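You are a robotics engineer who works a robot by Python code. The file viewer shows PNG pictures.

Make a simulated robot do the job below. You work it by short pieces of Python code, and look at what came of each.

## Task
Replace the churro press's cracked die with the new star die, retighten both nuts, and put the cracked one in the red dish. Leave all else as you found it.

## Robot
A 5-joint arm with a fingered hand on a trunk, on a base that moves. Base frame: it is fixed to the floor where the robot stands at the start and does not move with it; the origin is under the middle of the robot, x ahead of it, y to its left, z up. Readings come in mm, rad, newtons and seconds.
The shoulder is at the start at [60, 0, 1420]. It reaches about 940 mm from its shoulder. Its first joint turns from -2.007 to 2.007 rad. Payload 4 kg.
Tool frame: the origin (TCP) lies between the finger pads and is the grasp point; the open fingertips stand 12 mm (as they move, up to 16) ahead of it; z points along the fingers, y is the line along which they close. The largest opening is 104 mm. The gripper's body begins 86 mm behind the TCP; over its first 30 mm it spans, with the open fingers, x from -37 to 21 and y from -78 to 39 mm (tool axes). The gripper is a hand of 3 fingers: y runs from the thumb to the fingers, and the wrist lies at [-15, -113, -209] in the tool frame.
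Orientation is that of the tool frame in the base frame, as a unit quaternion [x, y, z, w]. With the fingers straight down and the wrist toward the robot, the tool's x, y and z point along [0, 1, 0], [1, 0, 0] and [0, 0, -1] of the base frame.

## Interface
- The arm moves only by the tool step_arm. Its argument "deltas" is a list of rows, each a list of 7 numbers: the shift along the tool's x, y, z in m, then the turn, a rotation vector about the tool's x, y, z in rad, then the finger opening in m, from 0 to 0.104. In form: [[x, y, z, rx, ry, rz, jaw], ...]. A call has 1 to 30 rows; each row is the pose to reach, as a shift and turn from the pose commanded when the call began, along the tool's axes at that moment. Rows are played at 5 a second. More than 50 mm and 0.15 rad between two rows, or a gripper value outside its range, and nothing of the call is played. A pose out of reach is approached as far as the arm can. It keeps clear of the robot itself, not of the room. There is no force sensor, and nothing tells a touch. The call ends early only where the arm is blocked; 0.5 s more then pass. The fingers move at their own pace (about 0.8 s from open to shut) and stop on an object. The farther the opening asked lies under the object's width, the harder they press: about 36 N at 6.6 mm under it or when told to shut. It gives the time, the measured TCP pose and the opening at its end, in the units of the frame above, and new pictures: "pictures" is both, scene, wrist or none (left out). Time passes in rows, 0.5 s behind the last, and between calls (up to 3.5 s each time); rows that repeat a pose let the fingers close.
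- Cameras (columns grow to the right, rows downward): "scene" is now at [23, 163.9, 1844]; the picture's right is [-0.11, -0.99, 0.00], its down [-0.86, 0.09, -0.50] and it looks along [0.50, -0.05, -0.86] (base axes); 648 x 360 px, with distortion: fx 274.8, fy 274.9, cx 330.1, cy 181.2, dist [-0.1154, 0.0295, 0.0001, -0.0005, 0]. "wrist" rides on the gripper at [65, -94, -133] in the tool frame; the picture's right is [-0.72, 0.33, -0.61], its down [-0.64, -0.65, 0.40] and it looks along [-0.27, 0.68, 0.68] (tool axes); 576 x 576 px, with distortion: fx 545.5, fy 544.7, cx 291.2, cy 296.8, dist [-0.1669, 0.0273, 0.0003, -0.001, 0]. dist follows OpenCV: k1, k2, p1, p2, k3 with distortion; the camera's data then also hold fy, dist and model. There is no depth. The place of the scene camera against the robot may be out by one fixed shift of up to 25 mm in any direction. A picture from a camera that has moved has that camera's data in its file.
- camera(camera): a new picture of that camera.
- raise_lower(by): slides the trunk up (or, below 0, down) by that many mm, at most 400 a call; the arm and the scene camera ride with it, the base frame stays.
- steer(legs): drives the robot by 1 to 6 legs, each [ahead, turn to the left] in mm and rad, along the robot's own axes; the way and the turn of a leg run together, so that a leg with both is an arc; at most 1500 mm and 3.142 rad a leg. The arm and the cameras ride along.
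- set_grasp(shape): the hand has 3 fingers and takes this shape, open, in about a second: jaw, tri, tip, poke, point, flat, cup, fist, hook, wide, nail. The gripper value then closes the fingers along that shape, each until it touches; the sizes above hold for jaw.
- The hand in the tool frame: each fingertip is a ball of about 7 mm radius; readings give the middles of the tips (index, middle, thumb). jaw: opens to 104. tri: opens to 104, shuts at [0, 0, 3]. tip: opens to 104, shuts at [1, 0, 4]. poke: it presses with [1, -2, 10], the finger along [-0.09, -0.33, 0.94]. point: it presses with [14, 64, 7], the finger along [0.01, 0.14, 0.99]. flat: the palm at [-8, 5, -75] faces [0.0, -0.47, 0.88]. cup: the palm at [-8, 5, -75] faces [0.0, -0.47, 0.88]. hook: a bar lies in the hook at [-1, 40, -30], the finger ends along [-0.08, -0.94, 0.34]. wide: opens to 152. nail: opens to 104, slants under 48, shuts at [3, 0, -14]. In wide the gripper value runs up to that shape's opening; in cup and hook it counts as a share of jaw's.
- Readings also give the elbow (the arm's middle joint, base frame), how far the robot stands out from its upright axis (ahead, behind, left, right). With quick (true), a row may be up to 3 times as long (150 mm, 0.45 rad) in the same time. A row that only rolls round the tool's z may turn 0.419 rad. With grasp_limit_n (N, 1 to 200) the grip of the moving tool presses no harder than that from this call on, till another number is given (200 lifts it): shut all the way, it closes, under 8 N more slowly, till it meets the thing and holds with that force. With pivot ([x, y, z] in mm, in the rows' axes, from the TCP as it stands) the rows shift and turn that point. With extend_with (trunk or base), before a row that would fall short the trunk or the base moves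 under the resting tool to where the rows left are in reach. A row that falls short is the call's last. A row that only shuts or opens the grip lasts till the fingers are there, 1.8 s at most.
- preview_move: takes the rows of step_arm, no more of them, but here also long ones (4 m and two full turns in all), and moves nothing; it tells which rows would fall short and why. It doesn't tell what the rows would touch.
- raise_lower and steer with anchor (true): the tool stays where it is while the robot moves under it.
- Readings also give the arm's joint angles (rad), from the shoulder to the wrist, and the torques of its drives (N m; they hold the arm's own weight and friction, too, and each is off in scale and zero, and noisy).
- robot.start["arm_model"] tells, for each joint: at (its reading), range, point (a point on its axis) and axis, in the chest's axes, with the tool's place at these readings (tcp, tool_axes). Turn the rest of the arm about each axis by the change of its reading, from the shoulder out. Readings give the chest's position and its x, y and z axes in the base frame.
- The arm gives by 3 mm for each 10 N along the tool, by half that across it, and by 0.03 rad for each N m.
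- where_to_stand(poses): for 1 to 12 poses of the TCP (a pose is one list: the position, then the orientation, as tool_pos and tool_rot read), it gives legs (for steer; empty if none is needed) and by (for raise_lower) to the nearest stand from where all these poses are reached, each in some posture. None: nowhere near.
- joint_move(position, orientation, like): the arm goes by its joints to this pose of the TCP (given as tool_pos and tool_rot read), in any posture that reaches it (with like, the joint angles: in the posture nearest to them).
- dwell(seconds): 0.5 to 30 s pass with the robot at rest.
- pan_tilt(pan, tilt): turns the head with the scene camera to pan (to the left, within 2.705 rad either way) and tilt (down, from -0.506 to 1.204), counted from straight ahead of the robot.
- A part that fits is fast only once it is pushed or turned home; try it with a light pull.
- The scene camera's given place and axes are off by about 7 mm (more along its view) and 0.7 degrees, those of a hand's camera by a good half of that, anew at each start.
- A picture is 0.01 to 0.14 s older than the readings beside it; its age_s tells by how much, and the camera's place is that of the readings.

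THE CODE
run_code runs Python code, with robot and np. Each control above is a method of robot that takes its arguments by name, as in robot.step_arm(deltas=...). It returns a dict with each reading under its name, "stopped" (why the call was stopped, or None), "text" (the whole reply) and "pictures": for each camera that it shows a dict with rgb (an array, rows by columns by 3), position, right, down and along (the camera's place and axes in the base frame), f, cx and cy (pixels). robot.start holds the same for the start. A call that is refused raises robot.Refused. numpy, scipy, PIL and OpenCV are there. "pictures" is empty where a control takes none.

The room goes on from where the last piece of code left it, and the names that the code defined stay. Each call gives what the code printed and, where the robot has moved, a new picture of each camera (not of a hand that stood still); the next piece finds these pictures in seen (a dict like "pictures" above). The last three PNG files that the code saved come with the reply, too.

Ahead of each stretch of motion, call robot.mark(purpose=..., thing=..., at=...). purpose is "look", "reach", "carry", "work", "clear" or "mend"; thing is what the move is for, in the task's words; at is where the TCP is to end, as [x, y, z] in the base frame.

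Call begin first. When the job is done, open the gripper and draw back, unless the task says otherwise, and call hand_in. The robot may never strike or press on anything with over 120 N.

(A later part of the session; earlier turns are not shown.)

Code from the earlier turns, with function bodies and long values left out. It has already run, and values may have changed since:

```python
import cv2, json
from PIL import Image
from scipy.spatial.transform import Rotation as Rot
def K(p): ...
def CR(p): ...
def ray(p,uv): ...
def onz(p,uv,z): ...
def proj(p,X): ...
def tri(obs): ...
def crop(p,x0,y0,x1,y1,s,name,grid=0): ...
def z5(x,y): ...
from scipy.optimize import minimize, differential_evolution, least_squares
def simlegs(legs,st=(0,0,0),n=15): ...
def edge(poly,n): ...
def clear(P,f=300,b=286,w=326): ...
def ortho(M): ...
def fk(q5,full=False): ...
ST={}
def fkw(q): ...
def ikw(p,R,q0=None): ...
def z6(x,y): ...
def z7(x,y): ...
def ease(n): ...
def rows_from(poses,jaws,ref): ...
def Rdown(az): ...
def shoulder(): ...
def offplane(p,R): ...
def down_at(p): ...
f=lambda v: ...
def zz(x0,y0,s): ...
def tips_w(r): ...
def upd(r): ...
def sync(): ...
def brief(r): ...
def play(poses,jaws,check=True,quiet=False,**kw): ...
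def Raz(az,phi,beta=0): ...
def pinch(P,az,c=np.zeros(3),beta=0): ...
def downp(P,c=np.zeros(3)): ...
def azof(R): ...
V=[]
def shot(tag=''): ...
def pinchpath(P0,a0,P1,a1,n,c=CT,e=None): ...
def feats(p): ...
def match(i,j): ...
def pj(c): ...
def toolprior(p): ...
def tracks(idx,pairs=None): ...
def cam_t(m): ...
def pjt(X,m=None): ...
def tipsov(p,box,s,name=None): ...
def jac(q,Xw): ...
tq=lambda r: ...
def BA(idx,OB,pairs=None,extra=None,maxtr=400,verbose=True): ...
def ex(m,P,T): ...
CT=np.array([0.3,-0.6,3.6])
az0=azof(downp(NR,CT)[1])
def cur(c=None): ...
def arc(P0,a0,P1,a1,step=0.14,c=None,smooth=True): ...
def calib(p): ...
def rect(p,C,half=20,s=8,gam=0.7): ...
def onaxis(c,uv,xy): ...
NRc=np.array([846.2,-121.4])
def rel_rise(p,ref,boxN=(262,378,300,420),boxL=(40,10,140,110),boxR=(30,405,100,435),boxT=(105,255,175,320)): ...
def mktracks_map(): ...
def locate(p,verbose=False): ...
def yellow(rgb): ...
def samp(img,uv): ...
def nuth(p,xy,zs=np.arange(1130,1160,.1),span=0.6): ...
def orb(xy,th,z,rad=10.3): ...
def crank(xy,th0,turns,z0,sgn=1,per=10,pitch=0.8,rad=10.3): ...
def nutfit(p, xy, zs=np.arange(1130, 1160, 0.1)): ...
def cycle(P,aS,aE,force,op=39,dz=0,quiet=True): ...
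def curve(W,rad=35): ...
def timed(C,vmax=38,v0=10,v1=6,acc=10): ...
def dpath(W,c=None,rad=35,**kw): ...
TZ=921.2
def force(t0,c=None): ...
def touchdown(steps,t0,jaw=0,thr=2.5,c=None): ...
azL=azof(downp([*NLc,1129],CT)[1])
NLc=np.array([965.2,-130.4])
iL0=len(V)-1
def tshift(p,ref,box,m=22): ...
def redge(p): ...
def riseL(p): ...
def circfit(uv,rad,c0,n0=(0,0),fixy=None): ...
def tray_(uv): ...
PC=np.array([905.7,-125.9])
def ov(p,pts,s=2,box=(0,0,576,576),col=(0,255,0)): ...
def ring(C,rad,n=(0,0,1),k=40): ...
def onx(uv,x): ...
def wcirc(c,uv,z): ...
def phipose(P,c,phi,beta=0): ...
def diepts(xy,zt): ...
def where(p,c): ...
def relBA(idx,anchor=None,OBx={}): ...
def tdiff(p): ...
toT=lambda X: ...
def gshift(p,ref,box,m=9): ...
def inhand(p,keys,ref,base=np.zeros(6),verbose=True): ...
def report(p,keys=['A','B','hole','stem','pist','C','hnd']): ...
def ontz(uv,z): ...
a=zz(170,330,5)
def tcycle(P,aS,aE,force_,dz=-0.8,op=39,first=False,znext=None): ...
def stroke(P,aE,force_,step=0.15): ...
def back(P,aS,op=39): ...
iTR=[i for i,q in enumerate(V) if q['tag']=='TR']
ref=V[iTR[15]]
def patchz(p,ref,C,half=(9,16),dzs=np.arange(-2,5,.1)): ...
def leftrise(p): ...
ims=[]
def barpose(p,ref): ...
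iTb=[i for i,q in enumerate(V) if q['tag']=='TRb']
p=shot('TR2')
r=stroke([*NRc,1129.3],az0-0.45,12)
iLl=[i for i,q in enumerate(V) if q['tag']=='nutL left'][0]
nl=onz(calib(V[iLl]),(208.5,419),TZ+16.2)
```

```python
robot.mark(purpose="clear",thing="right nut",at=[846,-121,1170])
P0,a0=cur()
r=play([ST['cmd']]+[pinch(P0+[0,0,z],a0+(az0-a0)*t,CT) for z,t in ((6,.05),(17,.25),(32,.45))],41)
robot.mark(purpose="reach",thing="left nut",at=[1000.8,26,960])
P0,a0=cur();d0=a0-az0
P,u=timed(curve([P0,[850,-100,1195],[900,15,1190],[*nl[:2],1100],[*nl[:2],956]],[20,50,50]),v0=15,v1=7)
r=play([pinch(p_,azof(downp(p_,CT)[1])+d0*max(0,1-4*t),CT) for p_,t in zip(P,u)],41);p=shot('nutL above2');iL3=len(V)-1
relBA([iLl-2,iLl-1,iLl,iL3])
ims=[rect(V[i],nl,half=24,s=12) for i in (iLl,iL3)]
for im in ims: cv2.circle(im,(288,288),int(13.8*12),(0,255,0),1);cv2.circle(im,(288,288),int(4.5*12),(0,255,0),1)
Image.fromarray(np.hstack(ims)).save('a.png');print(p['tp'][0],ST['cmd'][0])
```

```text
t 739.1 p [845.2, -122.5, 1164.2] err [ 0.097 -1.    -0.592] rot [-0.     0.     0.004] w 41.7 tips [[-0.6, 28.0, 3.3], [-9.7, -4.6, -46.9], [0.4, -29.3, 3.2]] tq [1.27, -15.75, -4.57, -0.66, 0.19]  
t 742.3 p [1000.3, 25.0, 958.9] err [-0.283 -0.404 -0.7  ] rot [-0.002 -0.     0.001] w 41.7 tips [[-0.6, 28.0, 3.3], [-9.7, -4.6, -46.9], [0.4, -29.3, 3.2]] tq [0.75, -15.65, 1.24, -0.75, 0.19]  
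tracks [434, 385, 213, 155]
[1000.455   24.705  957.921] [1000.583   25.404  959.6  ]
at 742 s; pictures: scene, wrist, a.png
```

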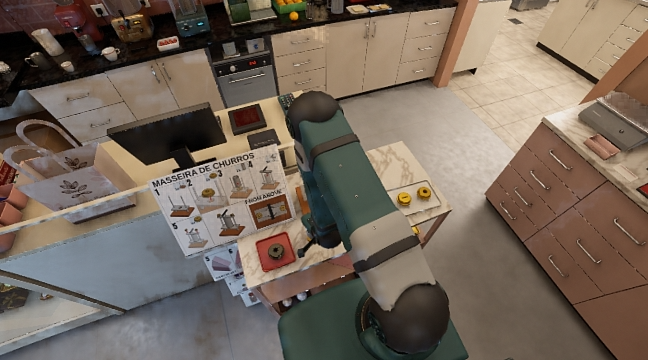

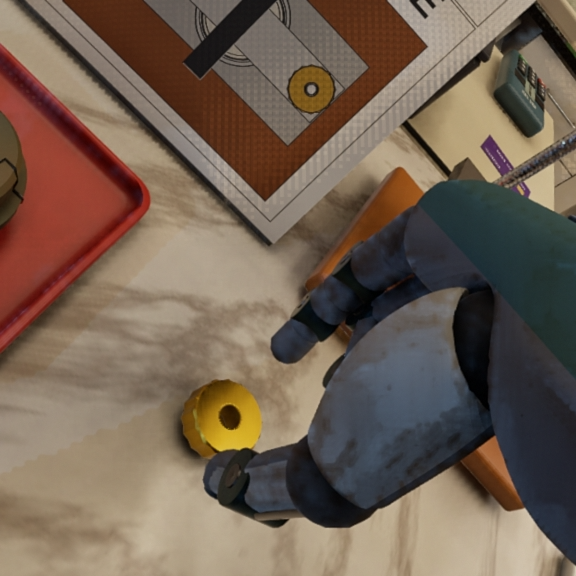

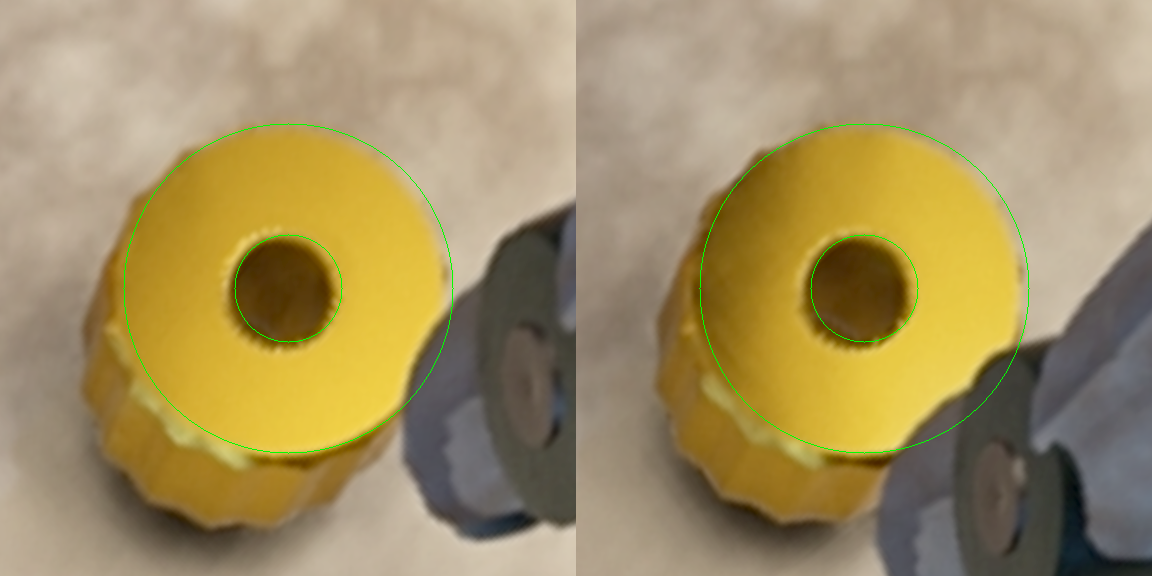

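```python
G=np.array([1001.2,26.6,932.0])
robot.mark(purpose="reach",thing="left nut",at=[1001,26,935])
ps=[downp(G+[0,0,z],CT) for z in (13,5,0)]
r=play(ps+[ps[-1]],[40]*3+[0],grasp_limit_n=10);p=shot('nutL closed');iL4=len(V)-1
robot.mark(purpose="carry",thing="left nut",at=[965.2,-130.4,1155])
r=play(dpath([[995,26,1178],[*(NLc+[-.5,.4]),1178],[*(NLc+[-.5,.4]),1152]],rad=[70,22],vmax=38,v0=7,v1=5,acc=8),0);t_free=tq(r);p=shot('nutL entry');iL5=len(V)-1;locate(p,True)
Image.fromarray(np.hstack([tipsov(V[i],(170,330,330,490),5) for i in (iL4,iL5)])).save('a.png')
```

```text
t 744.7 p [1000.8, 24.9, 935.2] err [-0.147 -1.079 -0.4  ] rot [-0.002 -0.    -0.001] w 25.6 tips [[1.0, 18.8, 4.0], [-8.8, -3.9, -51.5], [0.1, -19.3, 3.2]] tq [0.72, -15.58, 1.1, -0.75, 0.22]  
t 747.9 p [963.0, -134.4, 1156.9] err [-1.391 -3.804  1.3  ] rot [0.    0.004 0.003] w 23.7 tips [[0.2, 17.7, 4.1], [-9.6, -2.6, -58.5], [0.1, -19.3, 3.2]] tq [0.68, -16.3, -4.39, -0.77, 0.2]  
loc 68 38 [-0.594  0.361  0.406 -0.002  0.071  0.779]
at 748 s; pictures: scene, wrist, a.png
```

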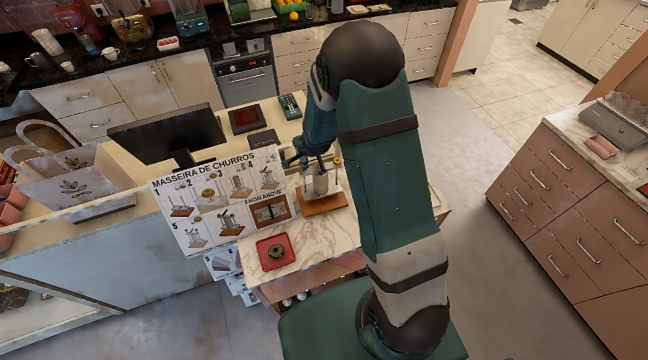

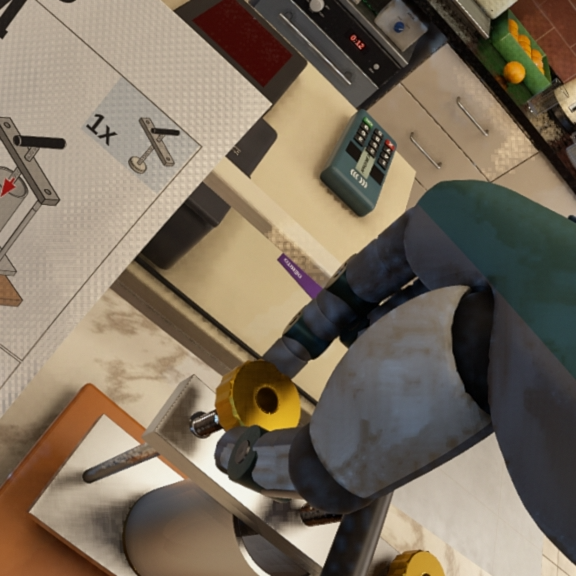

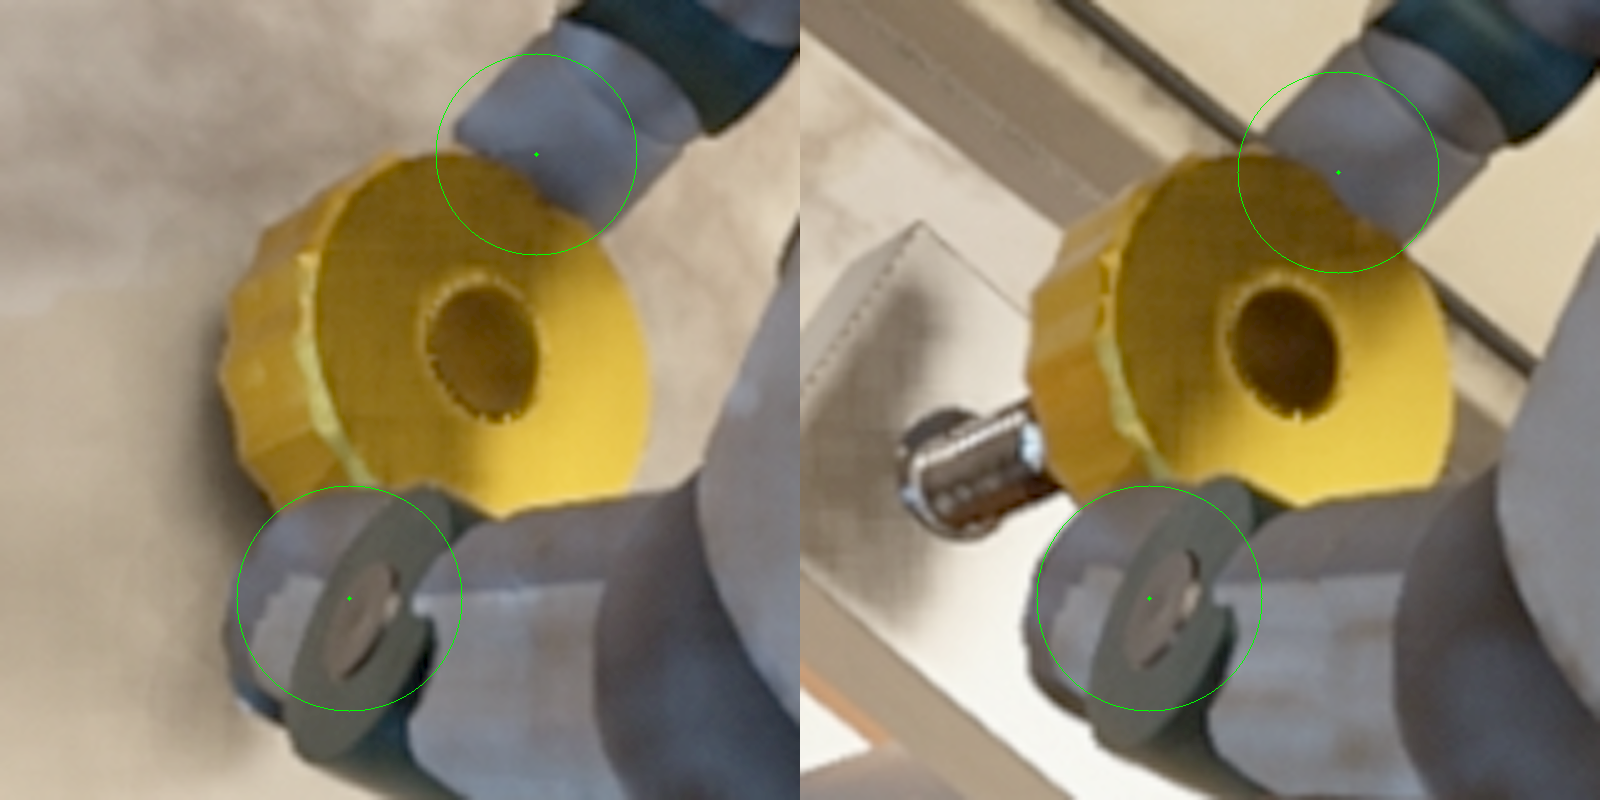

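```python
CN=ontz(a(484,352),-2.2);print(CN);off=where(V[iL5],CN)-np.r_[NLc,0];print(off)
p0,R0=ST['cmd']
# the arm stopped short of its aim by friction; most of that goes when it moves down
e=ST['p']-p0;print(e)
r=play([(p0+[-0.8*off[0],-0.55*off[1],-z],R0) for z in (1,2.5)],0);p=shot('nutL entry2');locate(p,True);off=where(p,CN)-np.r_[NLc,0];print(off)
```

```text
[ 1.137 -1.767 -2.2  ]
[  -1.469   -0.86  1158.694]
[-1.391 -3.804  1.3  ]
t 748.6 p [963.7, -130.6, 1153.4] err [-1.867 -0.478  0.3  ] rot [-0.002  0.004  0.005] w 23.7 tips [[0.2, 17.7, 4.1], [-9.6, -2.6, -58.5], [0.1, -19.3, 3.2]] tq [0.58, -15.55, -4.54, -0.8, 0.21]  
loc 53 32 [-0.463  0.052  0.107 -0.203  0.089  0.503]
[  -0.713    1.262 1155.62 ]
at 749 s; pictures: scene, wrist
```

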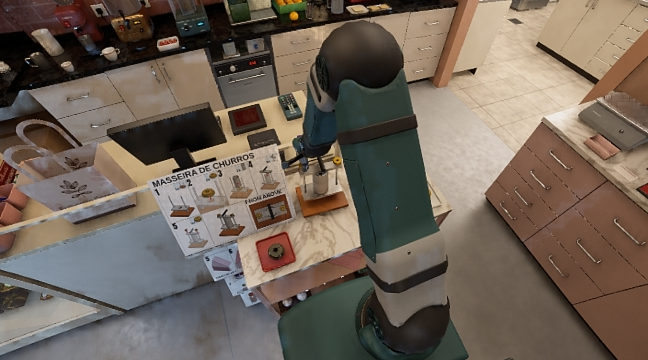

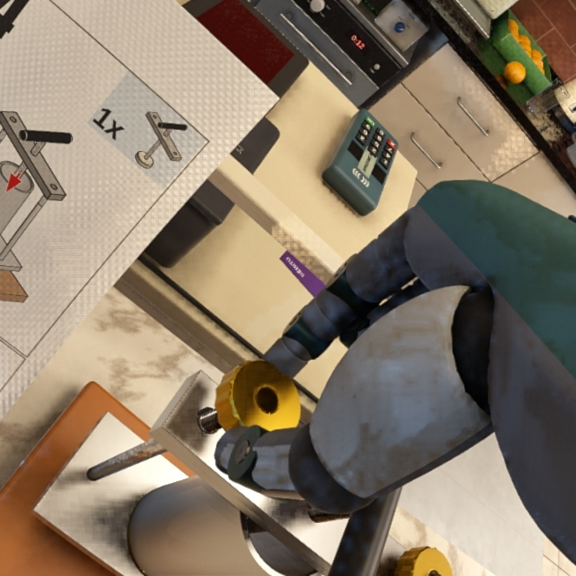

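```python
p0,R0=ST['cmd']
r=play([(p0+[0.6,-1.1,-z],R0) for z in (0.5,2,4,6.5,9)],0);F=force(t_free);print(F)
if F[2]<3: touchdown([6,2,1.5,1.5,1.5],t_free,thr=3.0)
p=shot('nutL on');locate(p,True);print(nuth(p,NLc),where(p,CN))
Image.fromarray(tipsov(p,(170,330,330,490),5)).save('a.png')
```

```text
t 749.9 p [967.1, -132.5, 1148.6] err [ 0.933 -1.278  4.5  ] rot [-0.006  0.     0.005] w 24.0 tips [[0.2, 17.7, 4.1], [-9.6, -2.6, -58.5], [0.0, -18.7, 2.9]] tq [0.51, -10.15, -0.79, 0.51, 0.1]  
[-0.339 -0.124 11.416]
loc 58 35 [-0.599  0.051  0.378  0.011  0.141  0.496]
1153.9 [ 966.416 -131.607 1150.834]
at 750 s; pictures: scene, wrist, a.png
```

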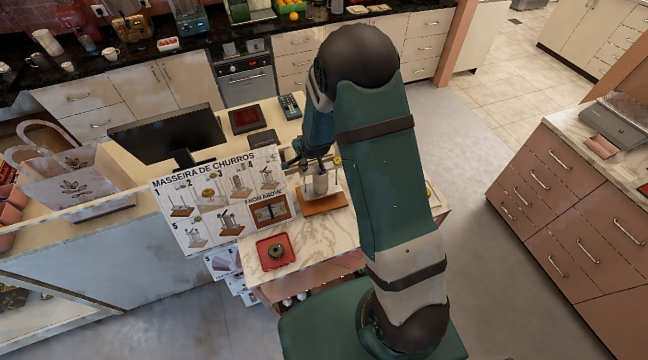

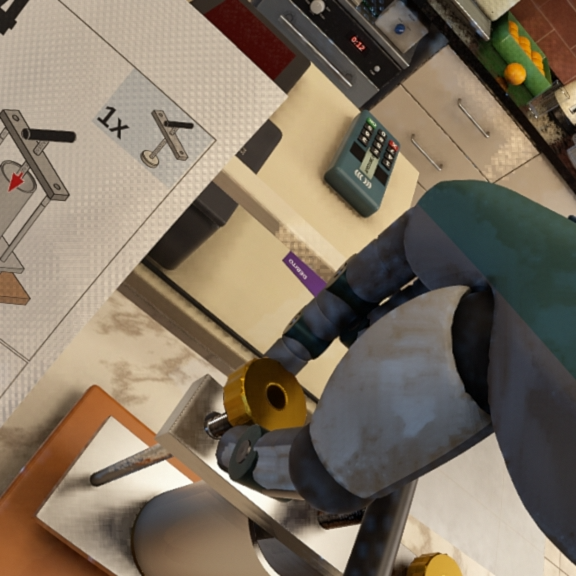

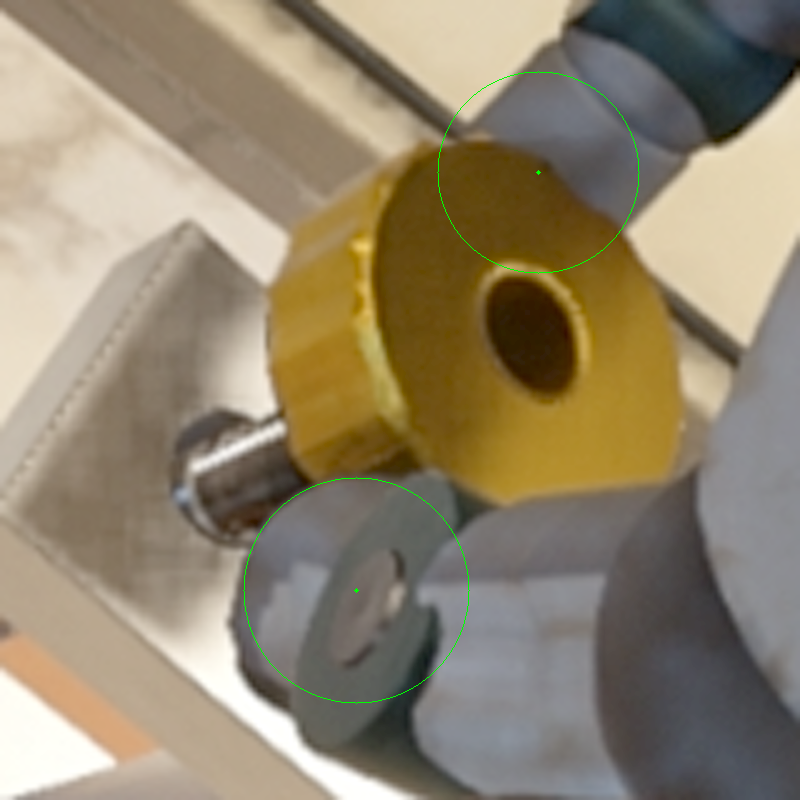

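```python
robot.mark(purpose="mend",thing="left nut",at=[965,-131,1154])
p0,R0=ST['cmd']
r=play([(p0+[-0.5,0.5,z],R0) for z in (4,8.5)],0);p=shot('nutL relift');locate(p,True)
Image.fromarray(tipsov(p,(190,340,320,460),8)).save('a.png')
```

```text
t 750.7 p [964.9, -130.5, 1150.3] err [-0.767  0.222 -2.3  ] rot [-0.002  0.     0.005] w 23.5 tips [[0.2, 17.7, 4.1], [-9.6, -2.6, -58.5], [0.5, -19.9, 2.9]] tq [0.93, -15.75, -4.63, -0.74, 0.18]  
loc 65 42 [-0.379 -0.301  0.386 -0.058  0.141  0.656]
at 751 s; pictures: scene, wrist, a.png
```

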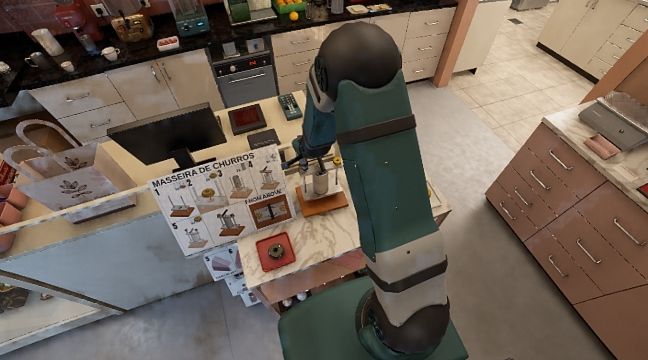

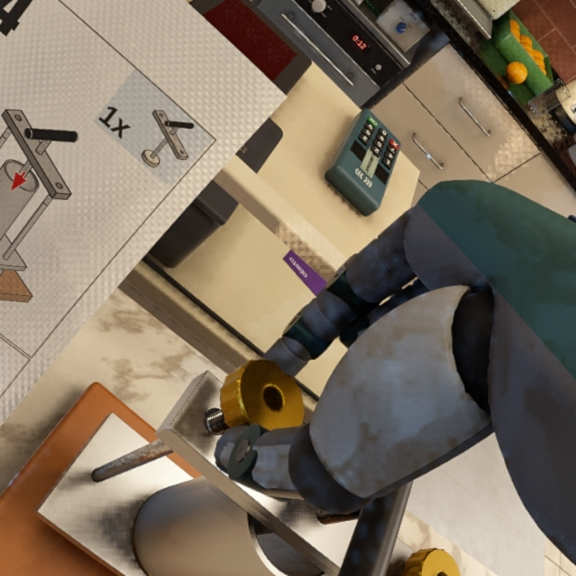

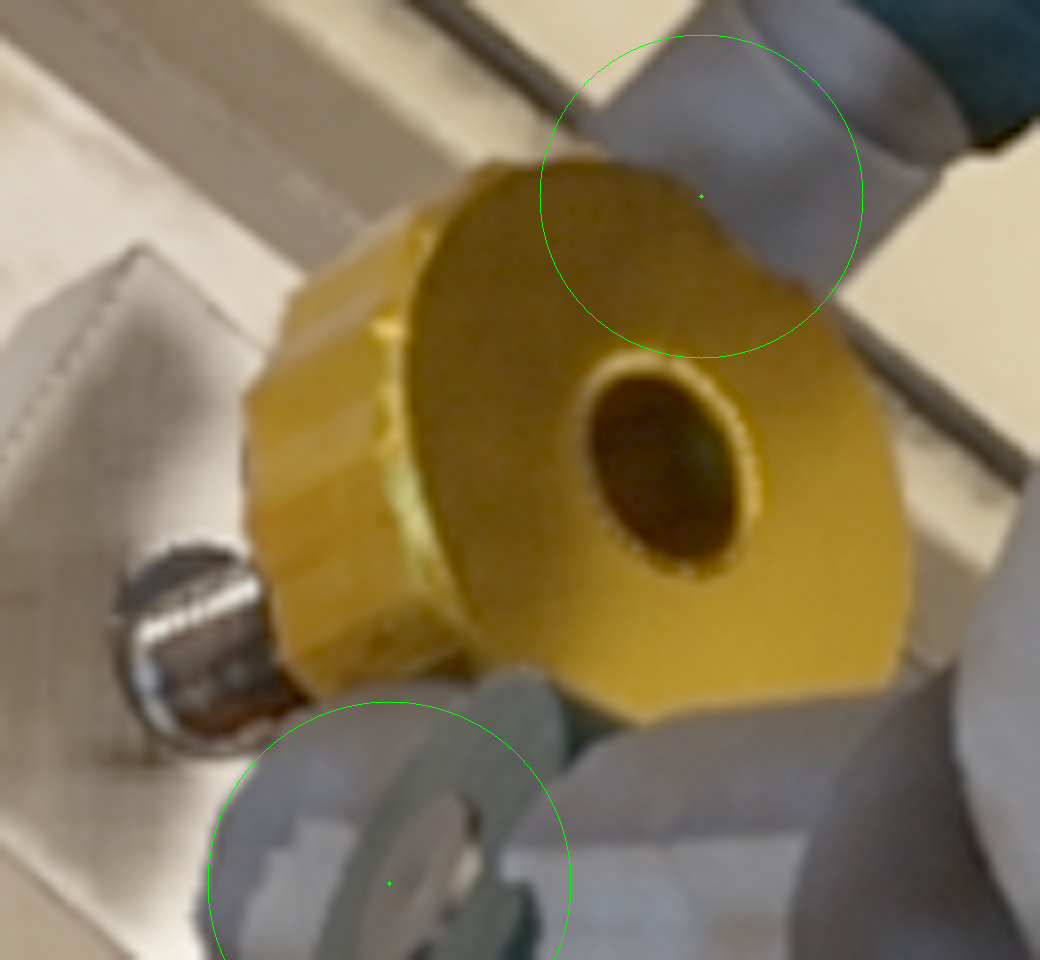

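```python
b=zz(190,340,8)
uv=[b(*u) for u in [(560,158),(480,190),(430,265),(410,360),(422,480),(455,580),(490,640),(640,168),(800,290),(860,370),(900,470),(914,570),(895,670)]]
x,e=circfit(uv,13.7,np.array([0.5,-.5,-4.]));print(x,e)
x,e=circfit([a(*u) for u in [(450,152),(380,175),(335,230),(317,300),(325,400),(360,470),(520,175),(600,235),(635,300),(651,380),(640,470)]],13.7,np.array([1,-1.5,-2.2]));print('level ref',x,e)
o,d=tray_(uv)
def fit2(uv,uvh,uvb):
    o,d=tray_(uv);_,dh=tray_(uvh)
    def f(x):
        n=np.array([x[3],x[4],-1]);n/=np.linalg.norm(n)
        def rad(d,off): C=x[:3]-n*off;t=((C-o)@n)/(d@n);return np.linalg.norm(o+d*t[:,None]-C,axis=1)
        _,db=tray_(uvb)
        return np.r_[(rad(d,0)-13.7)/.2,(rad(dh,0)-x[5])/.2,(rad(db,10.2)-14.2)/.4,(x[1]-(-1.0))/1.0]
    s_=least_squares(f,[0.5,-.5,-4,0,.1,4.6]);return s_.x,np.abs(s_.fun).max()
xt,e=fit2(uv,[b(*u) for u in [(640,372),(590,420),(600,500),(650,560),(700,572),(738,520),(725,440),(690,390)]],[b(*u) for u in [(292,298),(246,400),(252,530),(285,660)]]);print(xt,e)
print(fit2([a(*u) for u in [(450,152),(380,175),(335,230),(317,300),(325,400),(360,470),(520,175),(600,235),(635,300),(651,380),(640,470)]],[a(*u) for u in [(475,287),(435,310),(428,360),(455,405),(500,422),(535,395),(538,340),(515,300)]],[a(*u) for u in [(262,235),(228,295),(220,370),(240,455)]]))
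```

```text
[ 0.253 -1.228 -4.654 -0.044  0.127] 0.347670306184364
level ref [ 0.889 -1.904 -2.689 -0.013 -0.016] 0.330607789276538
[ 0.216 -1.198 -4.492 -0.047  0.122  4.247] 1.5514899703532992
(array([ 0.807, -1.622, -2.174, -0.01 , -0.024,  4.633]), np.float64(1.625885789812349))
at 751 s; pictures: none, as the robot has not moved
```

```python
nv=np.array([-0.04,0.135,-1]);nv/=np.linalg.norm(nv);CNb=np.array([0.25,-1.2,-4.4])-16.4*nv;print(CNb,where(V[-1],CNb)-np.r_[NLc,0])
P0=ST['cmd'][0]+ST['cmd'][1]@CNb;print(P0)
P1=np.r_[NLc+[0.2,0.3],1139.8]
r=play([phipose(P0+(P1-P0)*t+[0,0,1.0*np.sin(np.pi*t)],CNb,-0.035*t,0.134*t) for t in (.3,.7,1)],0,grasp_limit_n=14);t_free=tq(r)
p=shot('nutL entry3');locate(p,True);print(where(p,CNb)-np.r_[NLc,0],p['tp'][1]@nv)
print(gshift(p,V[-2],(255,380,290,415)))
Image.fromarray(ov(p,np.vstack([ring(np.r_[NLc,1118.3],4),ring(np.r_[NLc,1136.8],3)]),s=6,box=(180,340,320,470))).save('a.png')
```

```text
[ 0.9   -3.392 11.84 ] [   0.716    2.863 1139.332]
[ 966.616 -127.344 1140.76 ]
t 751.7 p [964.0, -132.6, 1153.0] err [-0.968 -0.71   0.989] rot [-0.002 -0.001  0.001] w 24.0 tips [[0.1, 17.3, 4.3], [-9.6, -2.6, -58.5], [-0.4, -20.0, 2.9]] tq [0.67, -15.04, -4.25, -0.93, 0.2]  
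loc 69 46 [-0.458  0.283  0.244  0.198  0.414  0.45 ]
[  -0.748   -0.112 1140.955] [-0.002  0.001  1.   ]
(array([0.35, 1.85]), 0.8753743171691895)
at 752 s; pictures: scene, wrist, a.png
```

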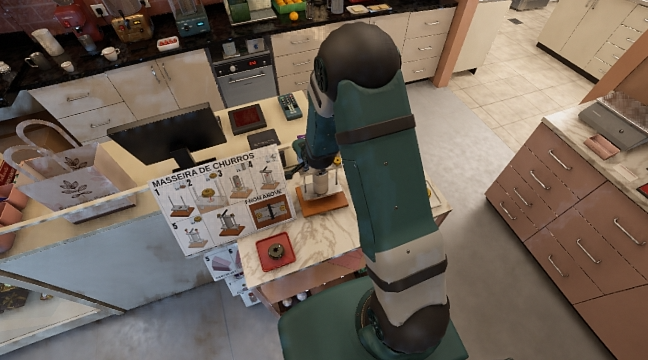

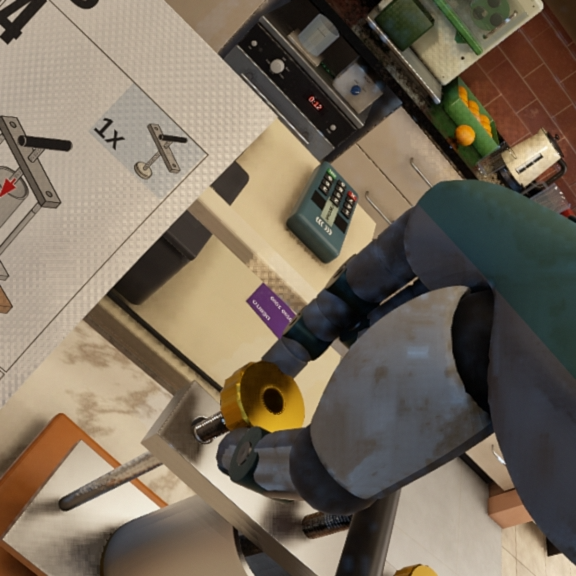

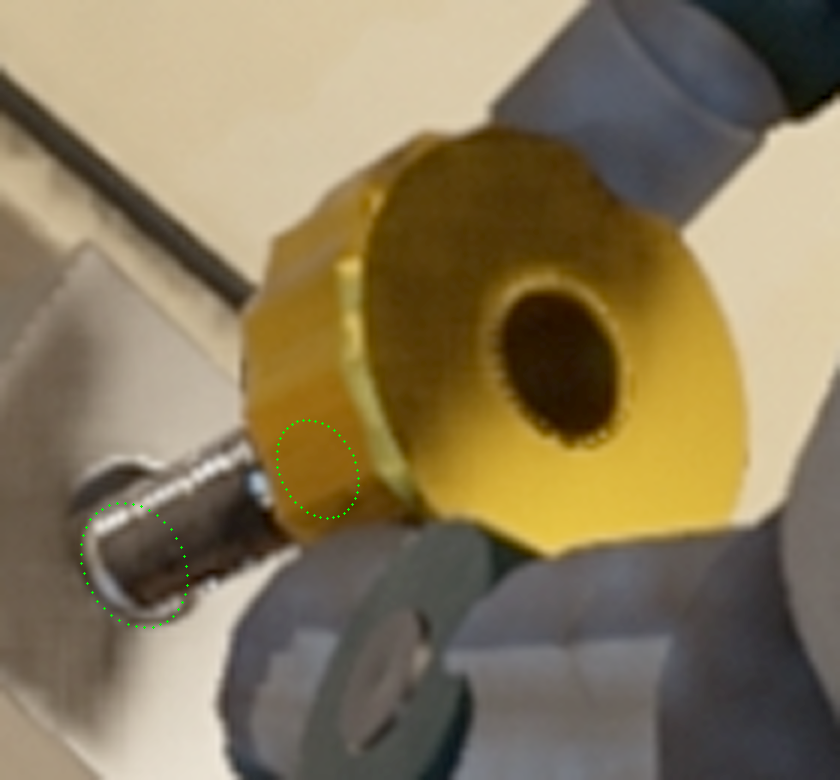

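```python
robot.mark(purpose="carry",thing="left nut",at=[965,-132,1136])
p0,R0=ST['cmd']
r=play([(p0+[0.7,-0.1,-z],R0) for z in (1.2,2.6)],0);p=shot('nutL entry4');locate(p);CNb2=CNb+[-.45,-.4,0];print(where(p,CNb2)-np.r_[NLc,0])
hit=touchdown([2,1.5,2],t_free,thr=3.0)
if not hit: touchdown([7,2,1.5,1.5,1.5],t_free,thr=3.0)
p=shot('nutL on');locate(p,True);print(nuth(p,NLc),where(p,CNb2)-np.r_[NLc,0])
Image.fromarray(tipsov(p,(170,330,330,490),5)).save('a.png')
```

```text
t 752.4 p [965.0, -132.8, 1150.5] err [-0.668 -0.81   1.089] rot [-0.004 -0.001  0.001] w 24.0 tips [[-0.4, 18.5, 4.2], [-9.6, -2.6, -58.5], [-0.4, -20.0, 2.9]] tq [0.27, -14.0, -2.64, -0.36, 0.21]  
[  -0.189   -0.003 1138.656]
cmd z 1147.4 meas 1150.8 F [-0.176 -0.76   5.812] w 24.0
loc 66 45 [ 0.144 -0.087  0.421  0.221  0.332  0.592]
1155.4 [   0.053    0.244 1138.381]
at 753 s; pictures: scene, wrist, a.png
```

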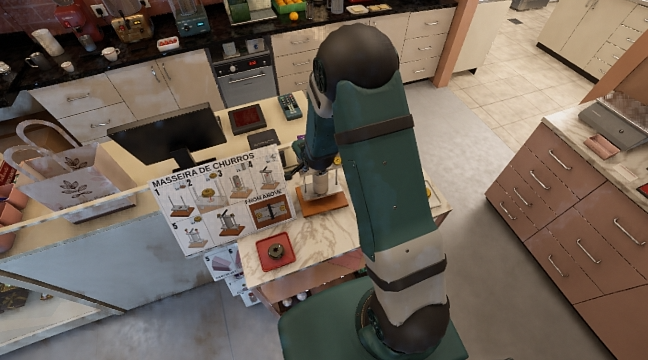

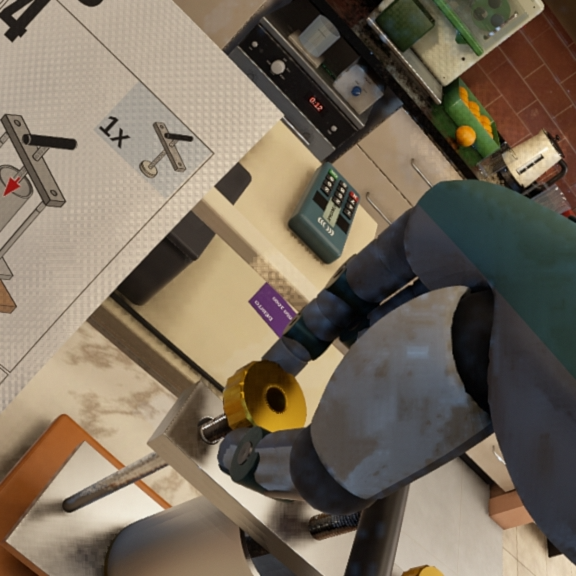

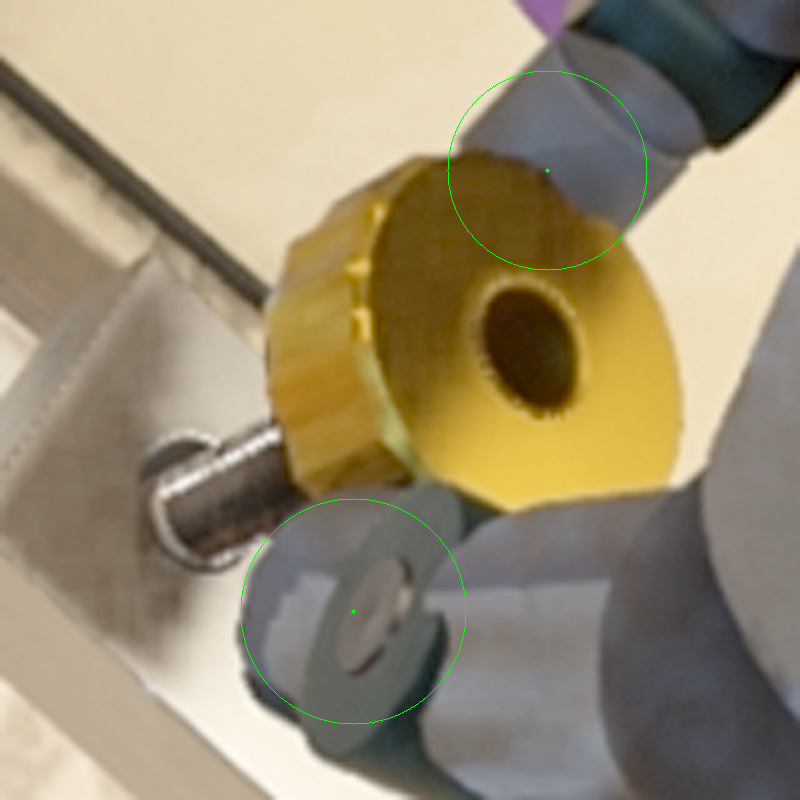

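```python
robot.mark(purpose="mend",thing="left nut",at=[966,-131,1146])
p0,R0=ST['cmd']
r=play([(p0+d_,R0) for d_ in (np.array([0,0,3.5]),np.array([1.0,1.6,3.5]),np.array([1.0,1.6,1.5]),np.array([1.0,1.6,-0.5]))],0);F=force(t_free);print(F)
p=shot('nutL try');locate(p);print(nuth(p,NLc),where(p,CNb2)-np.r_[NLc,0])
```

```text
t 754.0 p [965.9, -130.2, 1146.6] err [-0.768  0.19  -0.311] rot [-0.002 -0.001  0.001] w 24.2 tips [[-0.6, 17.4, 4.3], [-9.6, -2.6, -58.5], [-0.1, -19.9, 2.9]] tq [1.06, -15.5, -4.8, -1.05, 0.18]  
[ 0.729  0.412 -0.53 ]
1148.8 [   0.637    2.176 1134.243]
at 754 s; pictures: scene, wrist
```

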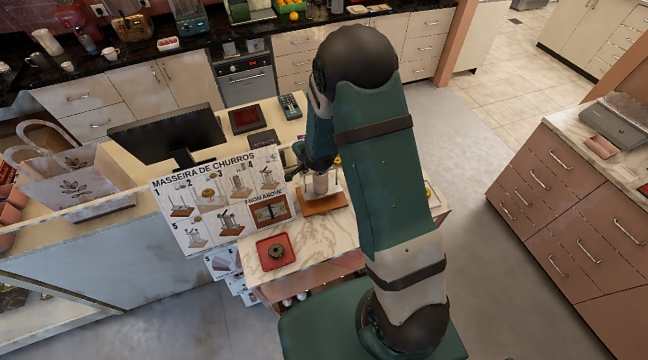

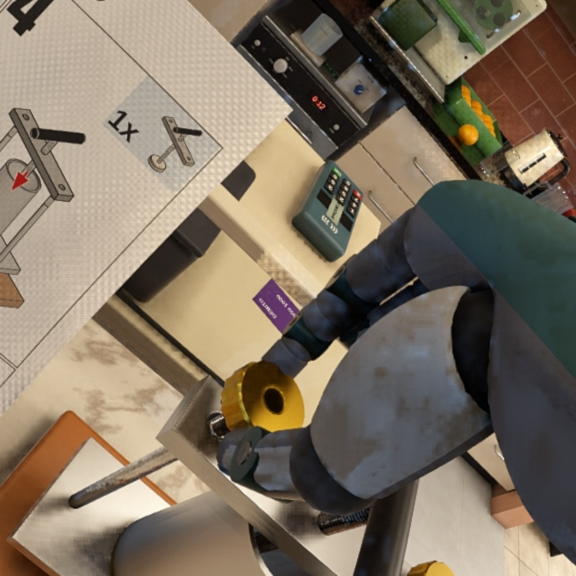

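```python
robot.mark(purpose="carry",thing="left nut",at=[966,-131,1137])
hit=touchdown([7.5,2,1.5,1.5],t_free,thr=2.5)
p=shot('nutL on2');locate(p);h=nuth(p,NLc);print(h)
if hit and h<1140.2:
    robot.mark(purpose="work",thing="left nut",at=[965.2,-130.4,1135])
    p0,R0=ST['cmd'];P0,a0=cur();print(P0)
    # first part turn with the grip as it is, then let go and swing to the stroke's start
    fw=[pinch(P0,a0-0.38*t,CT,0.134) for t in (.2,.5,.8,1)]
    Pn=np.r_[NLc,1133.3];bk=arc(Pn,a0-.38,Pn,azL+0.76,step=0.24)
    r=play(fw+[fw[-1]]+bk,[0]*4+[40]*(1+len(bk)),quick=True);p=shot('TL');print(riseL(p))
```

```text
cmd z 1139.4 meas 1138.5 F [-0.235 -0.665 -2.124] w 24.2
cmd z 1137.4 meas 1138.3 F [ 0.594 -1.704 -2.226] w 23.8
cmd z 1135.9 meas 1138.2 F [ 0.365 -0.304  0.988] w 23.8
cmd z 1134.4 meas 1136.9 F [ 1.512 -1.625  1.673] w 24.1
1138.8
at 756 s; pictures: scene, wrist
```

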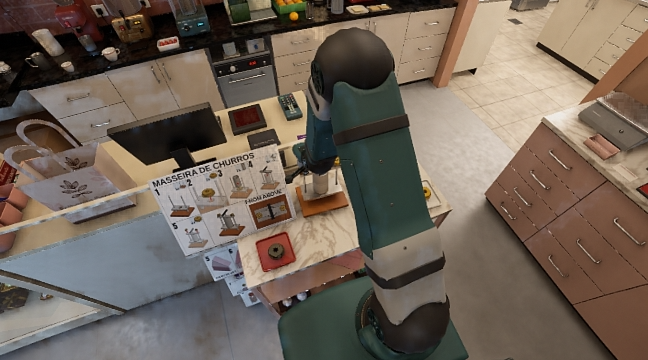

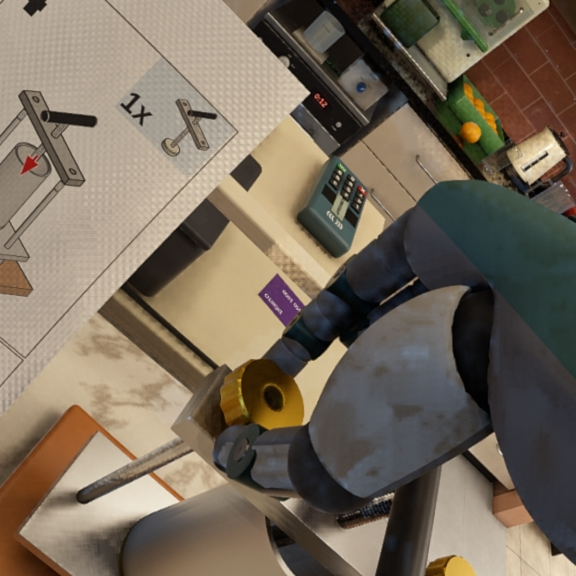

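```python
robot.mark(purpose="work",thing="left nut",at=[965.2,-130.4,1135])
p0,R0=ST['cmd'];P0,a0=cur();print(P0,a0-azL)
Pm=np.r_[NLc,P0[2]+0.5]
fw=[pinch(P0+(Pm-P0)*t,a0+(azL-0.38-a0)*t,CT,0.134) for t in (.2,.5,.8,1)]
Pn=np.r_[NLc,1133.3];bk=arc(Pn,azL-.38,Pn,azL+0.76,step=0.24)
r=play(fw+[fw[-1]]+bk,[0]*4+[40]*(1+len(bk)),quick=True);p=shot('TL');print(riseL(p))
hL=4.5;NTL=0
for k in range(4):
    r=tcycle([*NLc,1128.8+hL],azL+0.76,azL-0.4,10,dz=-1.2);NTL+=1;p=shot('TL');print(NTL,riseL(p),tq(r),ST['p']-ST['cmd'][0]);hL-=.16
ims=[cv2.resize(q['rgb'][330:470,170:320],None,fx=3,fy=3,interpolation=cv2.INTER_CUBIC) for q in (V[-5],V[-3],V[-1])]
Image.fromarray(np.hstack(ims)).save('a.png')
```

```text
[ 966.838 -130.273 1130.755] 0.04258714820486209
t 760.1 p [967.8, -129.1, 1135.9] err [ 0.715  0.372 -0.399] rot [ 0.    -0.002 -0.   ] w 41.7 tips [[-0.4, 27.5, 3.6], [-9.0, -4.3, -48.5], [-1.7, -27.9, 3.6]] tq [0.49, -15.25, -3.06, -0.79, 0.2]  
3.69
1 3.3 [  1.02 -14.81  -3.27  -0.76   0.23] [ 0.815  0.372 -0.229]
2 3.42 [  0.58 -15.7   -3.38  -0.72   0.24] [-0.885 -1.628 -0.869]
3 2.89 [  0.88 -14.94  -2.73  -0.84   0.25] [ 0.314  0.272 -0.109]
4 3.23 [  0.36 -15.79  -3.43  -0.76   0.2 ] [-0.786 -1.128 -0.949]
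at 784 s; pictures: scene, wrist, a.png
```

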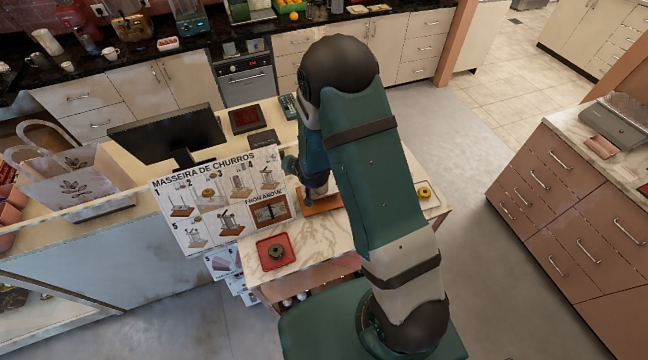

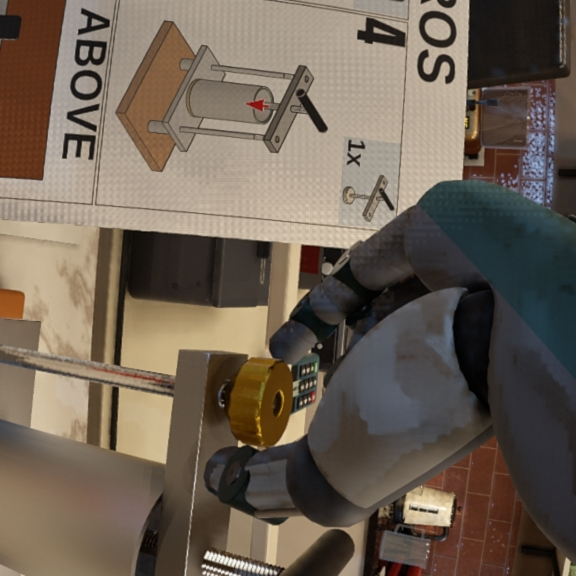

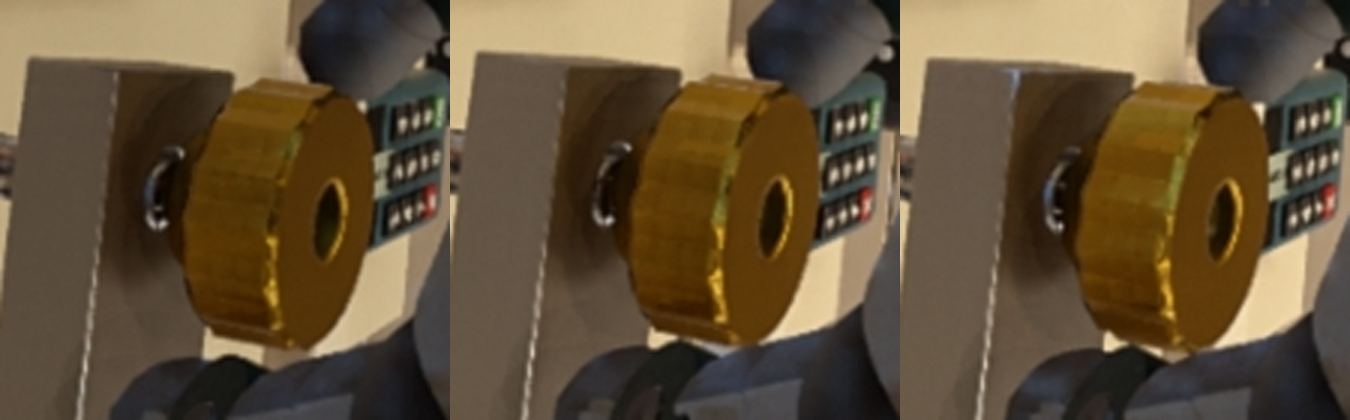

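```python
hs=[];hL=3.75
for k in range(22):
    r=tcycle([*NLc,max(1129.4,1129.0+hL)],azL+0.76,azL-0.4,10,dz=-0.3);NTL+=1;p=shot('TL');h=riseL(p)+0.7;hs.append(h)
    print(NTL,round(h,2),tq(r),ST['p']-ST['cmd'][0]);hL=0.7*(hL-.18)+.3*h
    if hL<0.75 or (k>6 and hs[-7]-h<0.2): break
ims=[cv2.resize(q['rgb'][330:470,170:320],None,fx=3,fy=3,interpolation=cv2.INTER_CUBIC) for q in (V[iL0],V[-4],V[-1])]
Image.fromarray(np.hstack(ims)).save('a.png')
```

```text
5 3.29 [  0.79 -14.93  -3.03  -0.86   0.24] [-0.886 -0.728 -0.779]
6 3.29 [  0.51 -15.18  -3.09  -0.78   0.19] [-1.286 -1.328 -0.415]
7 2.8 [  1.17 -15.43  -3.24  -0.72   0.24] [ 1.114 -0.428  0.07 ]
8 2.81 [  0.6  -15.58  -2.88  -0.83   0.24] [ 0.014 -0.128  0.346]
9 2.58 [  0.5  -15.18  -3.06  -0.8    0.19] [0.314 0.072 0.837]
10 2.59 [  0.49 -15.58  -2.83  -0.85   0.18] [-0.486 -0.428  0.539]
11 2.37 [  0.56 -15.83  -2.79  -0.83   0.23] [ 0.014 -0.728 -0.622]
12 1.93 [  0.74 -15.48  -3.11  -0.7    0.23] [-0.086  1.172  1.041]
13 1.9 [  1.08 -15.69  -3.33  -0.73   0.24] [ 0.514  0.272 -0.613]
14 1.83 [  1.15 -14.92  -3.31  -0.72   0.24] [1.314 0.772 0.268]
15 1.73 [  0.45 -15.06  -3.07  -0.83   0.19] [0.914 0.572 0.816]
16 2.02 [  0.77 -15.86  -3.05  -0.72   0.24] [-1.186  0.472 -1.15 ]
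17 1.61 [  0.54 -15.01  -2.91  -0.86   0.17] [ 1.014 -0.928 -0.144]
18 1.46 [  0.38 -15.66  -2.79  -0.86   0.18] [-0.986 -1.128  0.084]
19 0.98 [  0.71 -15.89  -2.63  -0.72   0.24] [-0.686 -0.728 -0.182]
20 0.81 [  0.66 -15.16  -3.02  -0.84   0.17] [ 1.214 -0.228  0.556]
21 0.78 [  1.21 -15.85  -2.59  -0.87   0.24] [ 0.414 -0.128 -0.826]
at 885 s; pictures: scene, wrist, a.png
```

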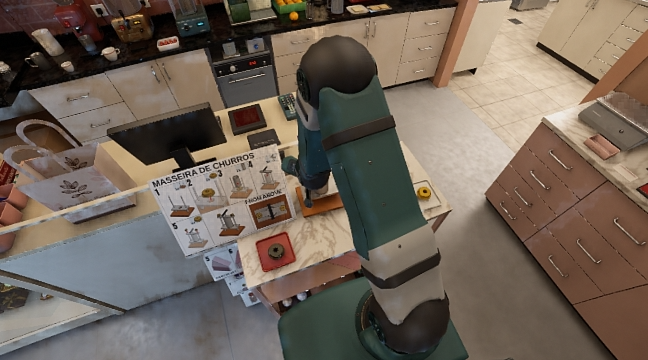

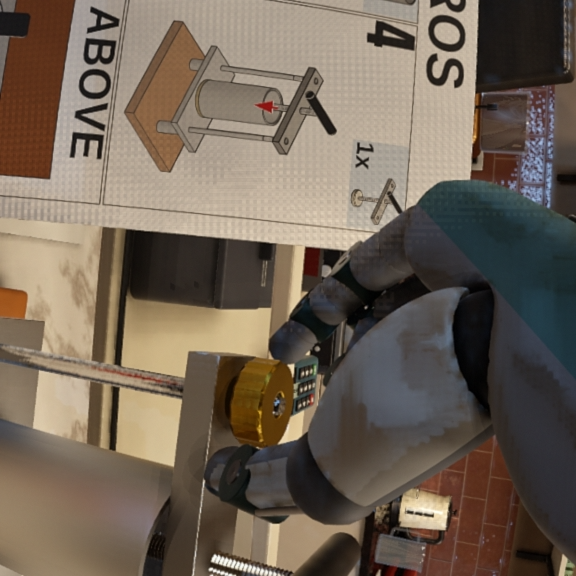

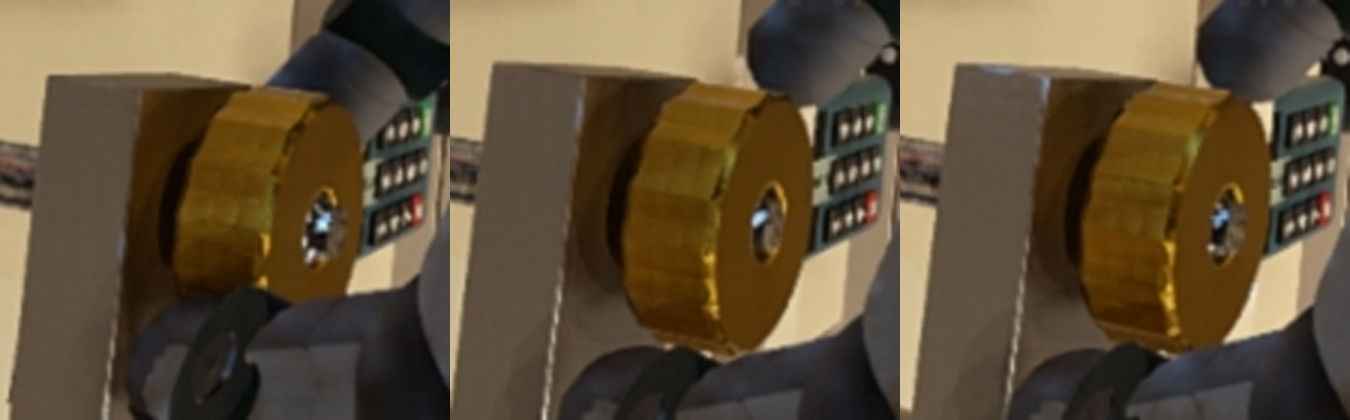

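```python
for k in range(6):
    r=stroke([*NLc,1129.3],azL-0.4,12);NTL+=1;ft=r['fingertips'];print(NTL,'w',r['width'],ft[0],ft[2],tq(r),ST['p']-ST['cmd'][0]);shot('TLend')
    lag=ft[2][0]-ft[0][0]
    if lag<-3.2: break
    r=back([*NLc,1129.3],azL+0.76);p=shot('TL');print('   h',riseL(p)+.7)
ims=[cv2.resize(q['rgb'][330:470,170:320],None,fx=3,fy=3,interpolation=cv2.INTER_CUBIC) for q in V[-3:]]
Image.fromarray(np.hstack(ims)).save('a.png')
```

```text
22 w 25.0 [1.8, 18.2, 3.4] [-0.8, -20.2, 3.2] [ -0.04 -17.12  -6.53  -1.78   0.47] [-0.933  1.412 -0.055]
   h 0.51
23 w 21.1 [0.3, 17.3, 4.0] [-1.1, -21.0, 3.8] [  0.96 -16.54  -5.25  -1.3    0.3 ] [-0.633  0.212  0.645]
   h 0.029999999999999916
24 w 21.0 [0.2, 17.3, 4.0] [0.4, -19.9, 2.7] [  1.58 -16.64  -5.49  -1.23   0.24] [0.267 0.012 0.145]
   h 0.1399999999999999
25 w 24.5 [0.9, 17.2, 3.7] [-1.1, -20.4, 2.9] [ -0.38 -17.87  -6.44  -1.87   0.45] [-0.833  1.312 -0.955]
   h -0.07000000000000006
26 w 21.4 [0.0, 16.7, 3.9] [-1.6, -21.1, 3.5] [  0.85 -16.95  -5.07  -1.04   0.26] [-1.033 -0.288 -0.155]
   h -0.15000000000000002
27 w 21.2 [0.7, 16.3, 3.6] [-2.4, -20.9, 2.2] [  0.63 -15.97  -5.02  -0.98   0.27] [ 1.667 -1.188  0.145]
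   h -0.07000000000000006
at 926 s; pictures: scene, wrist, a.png
```

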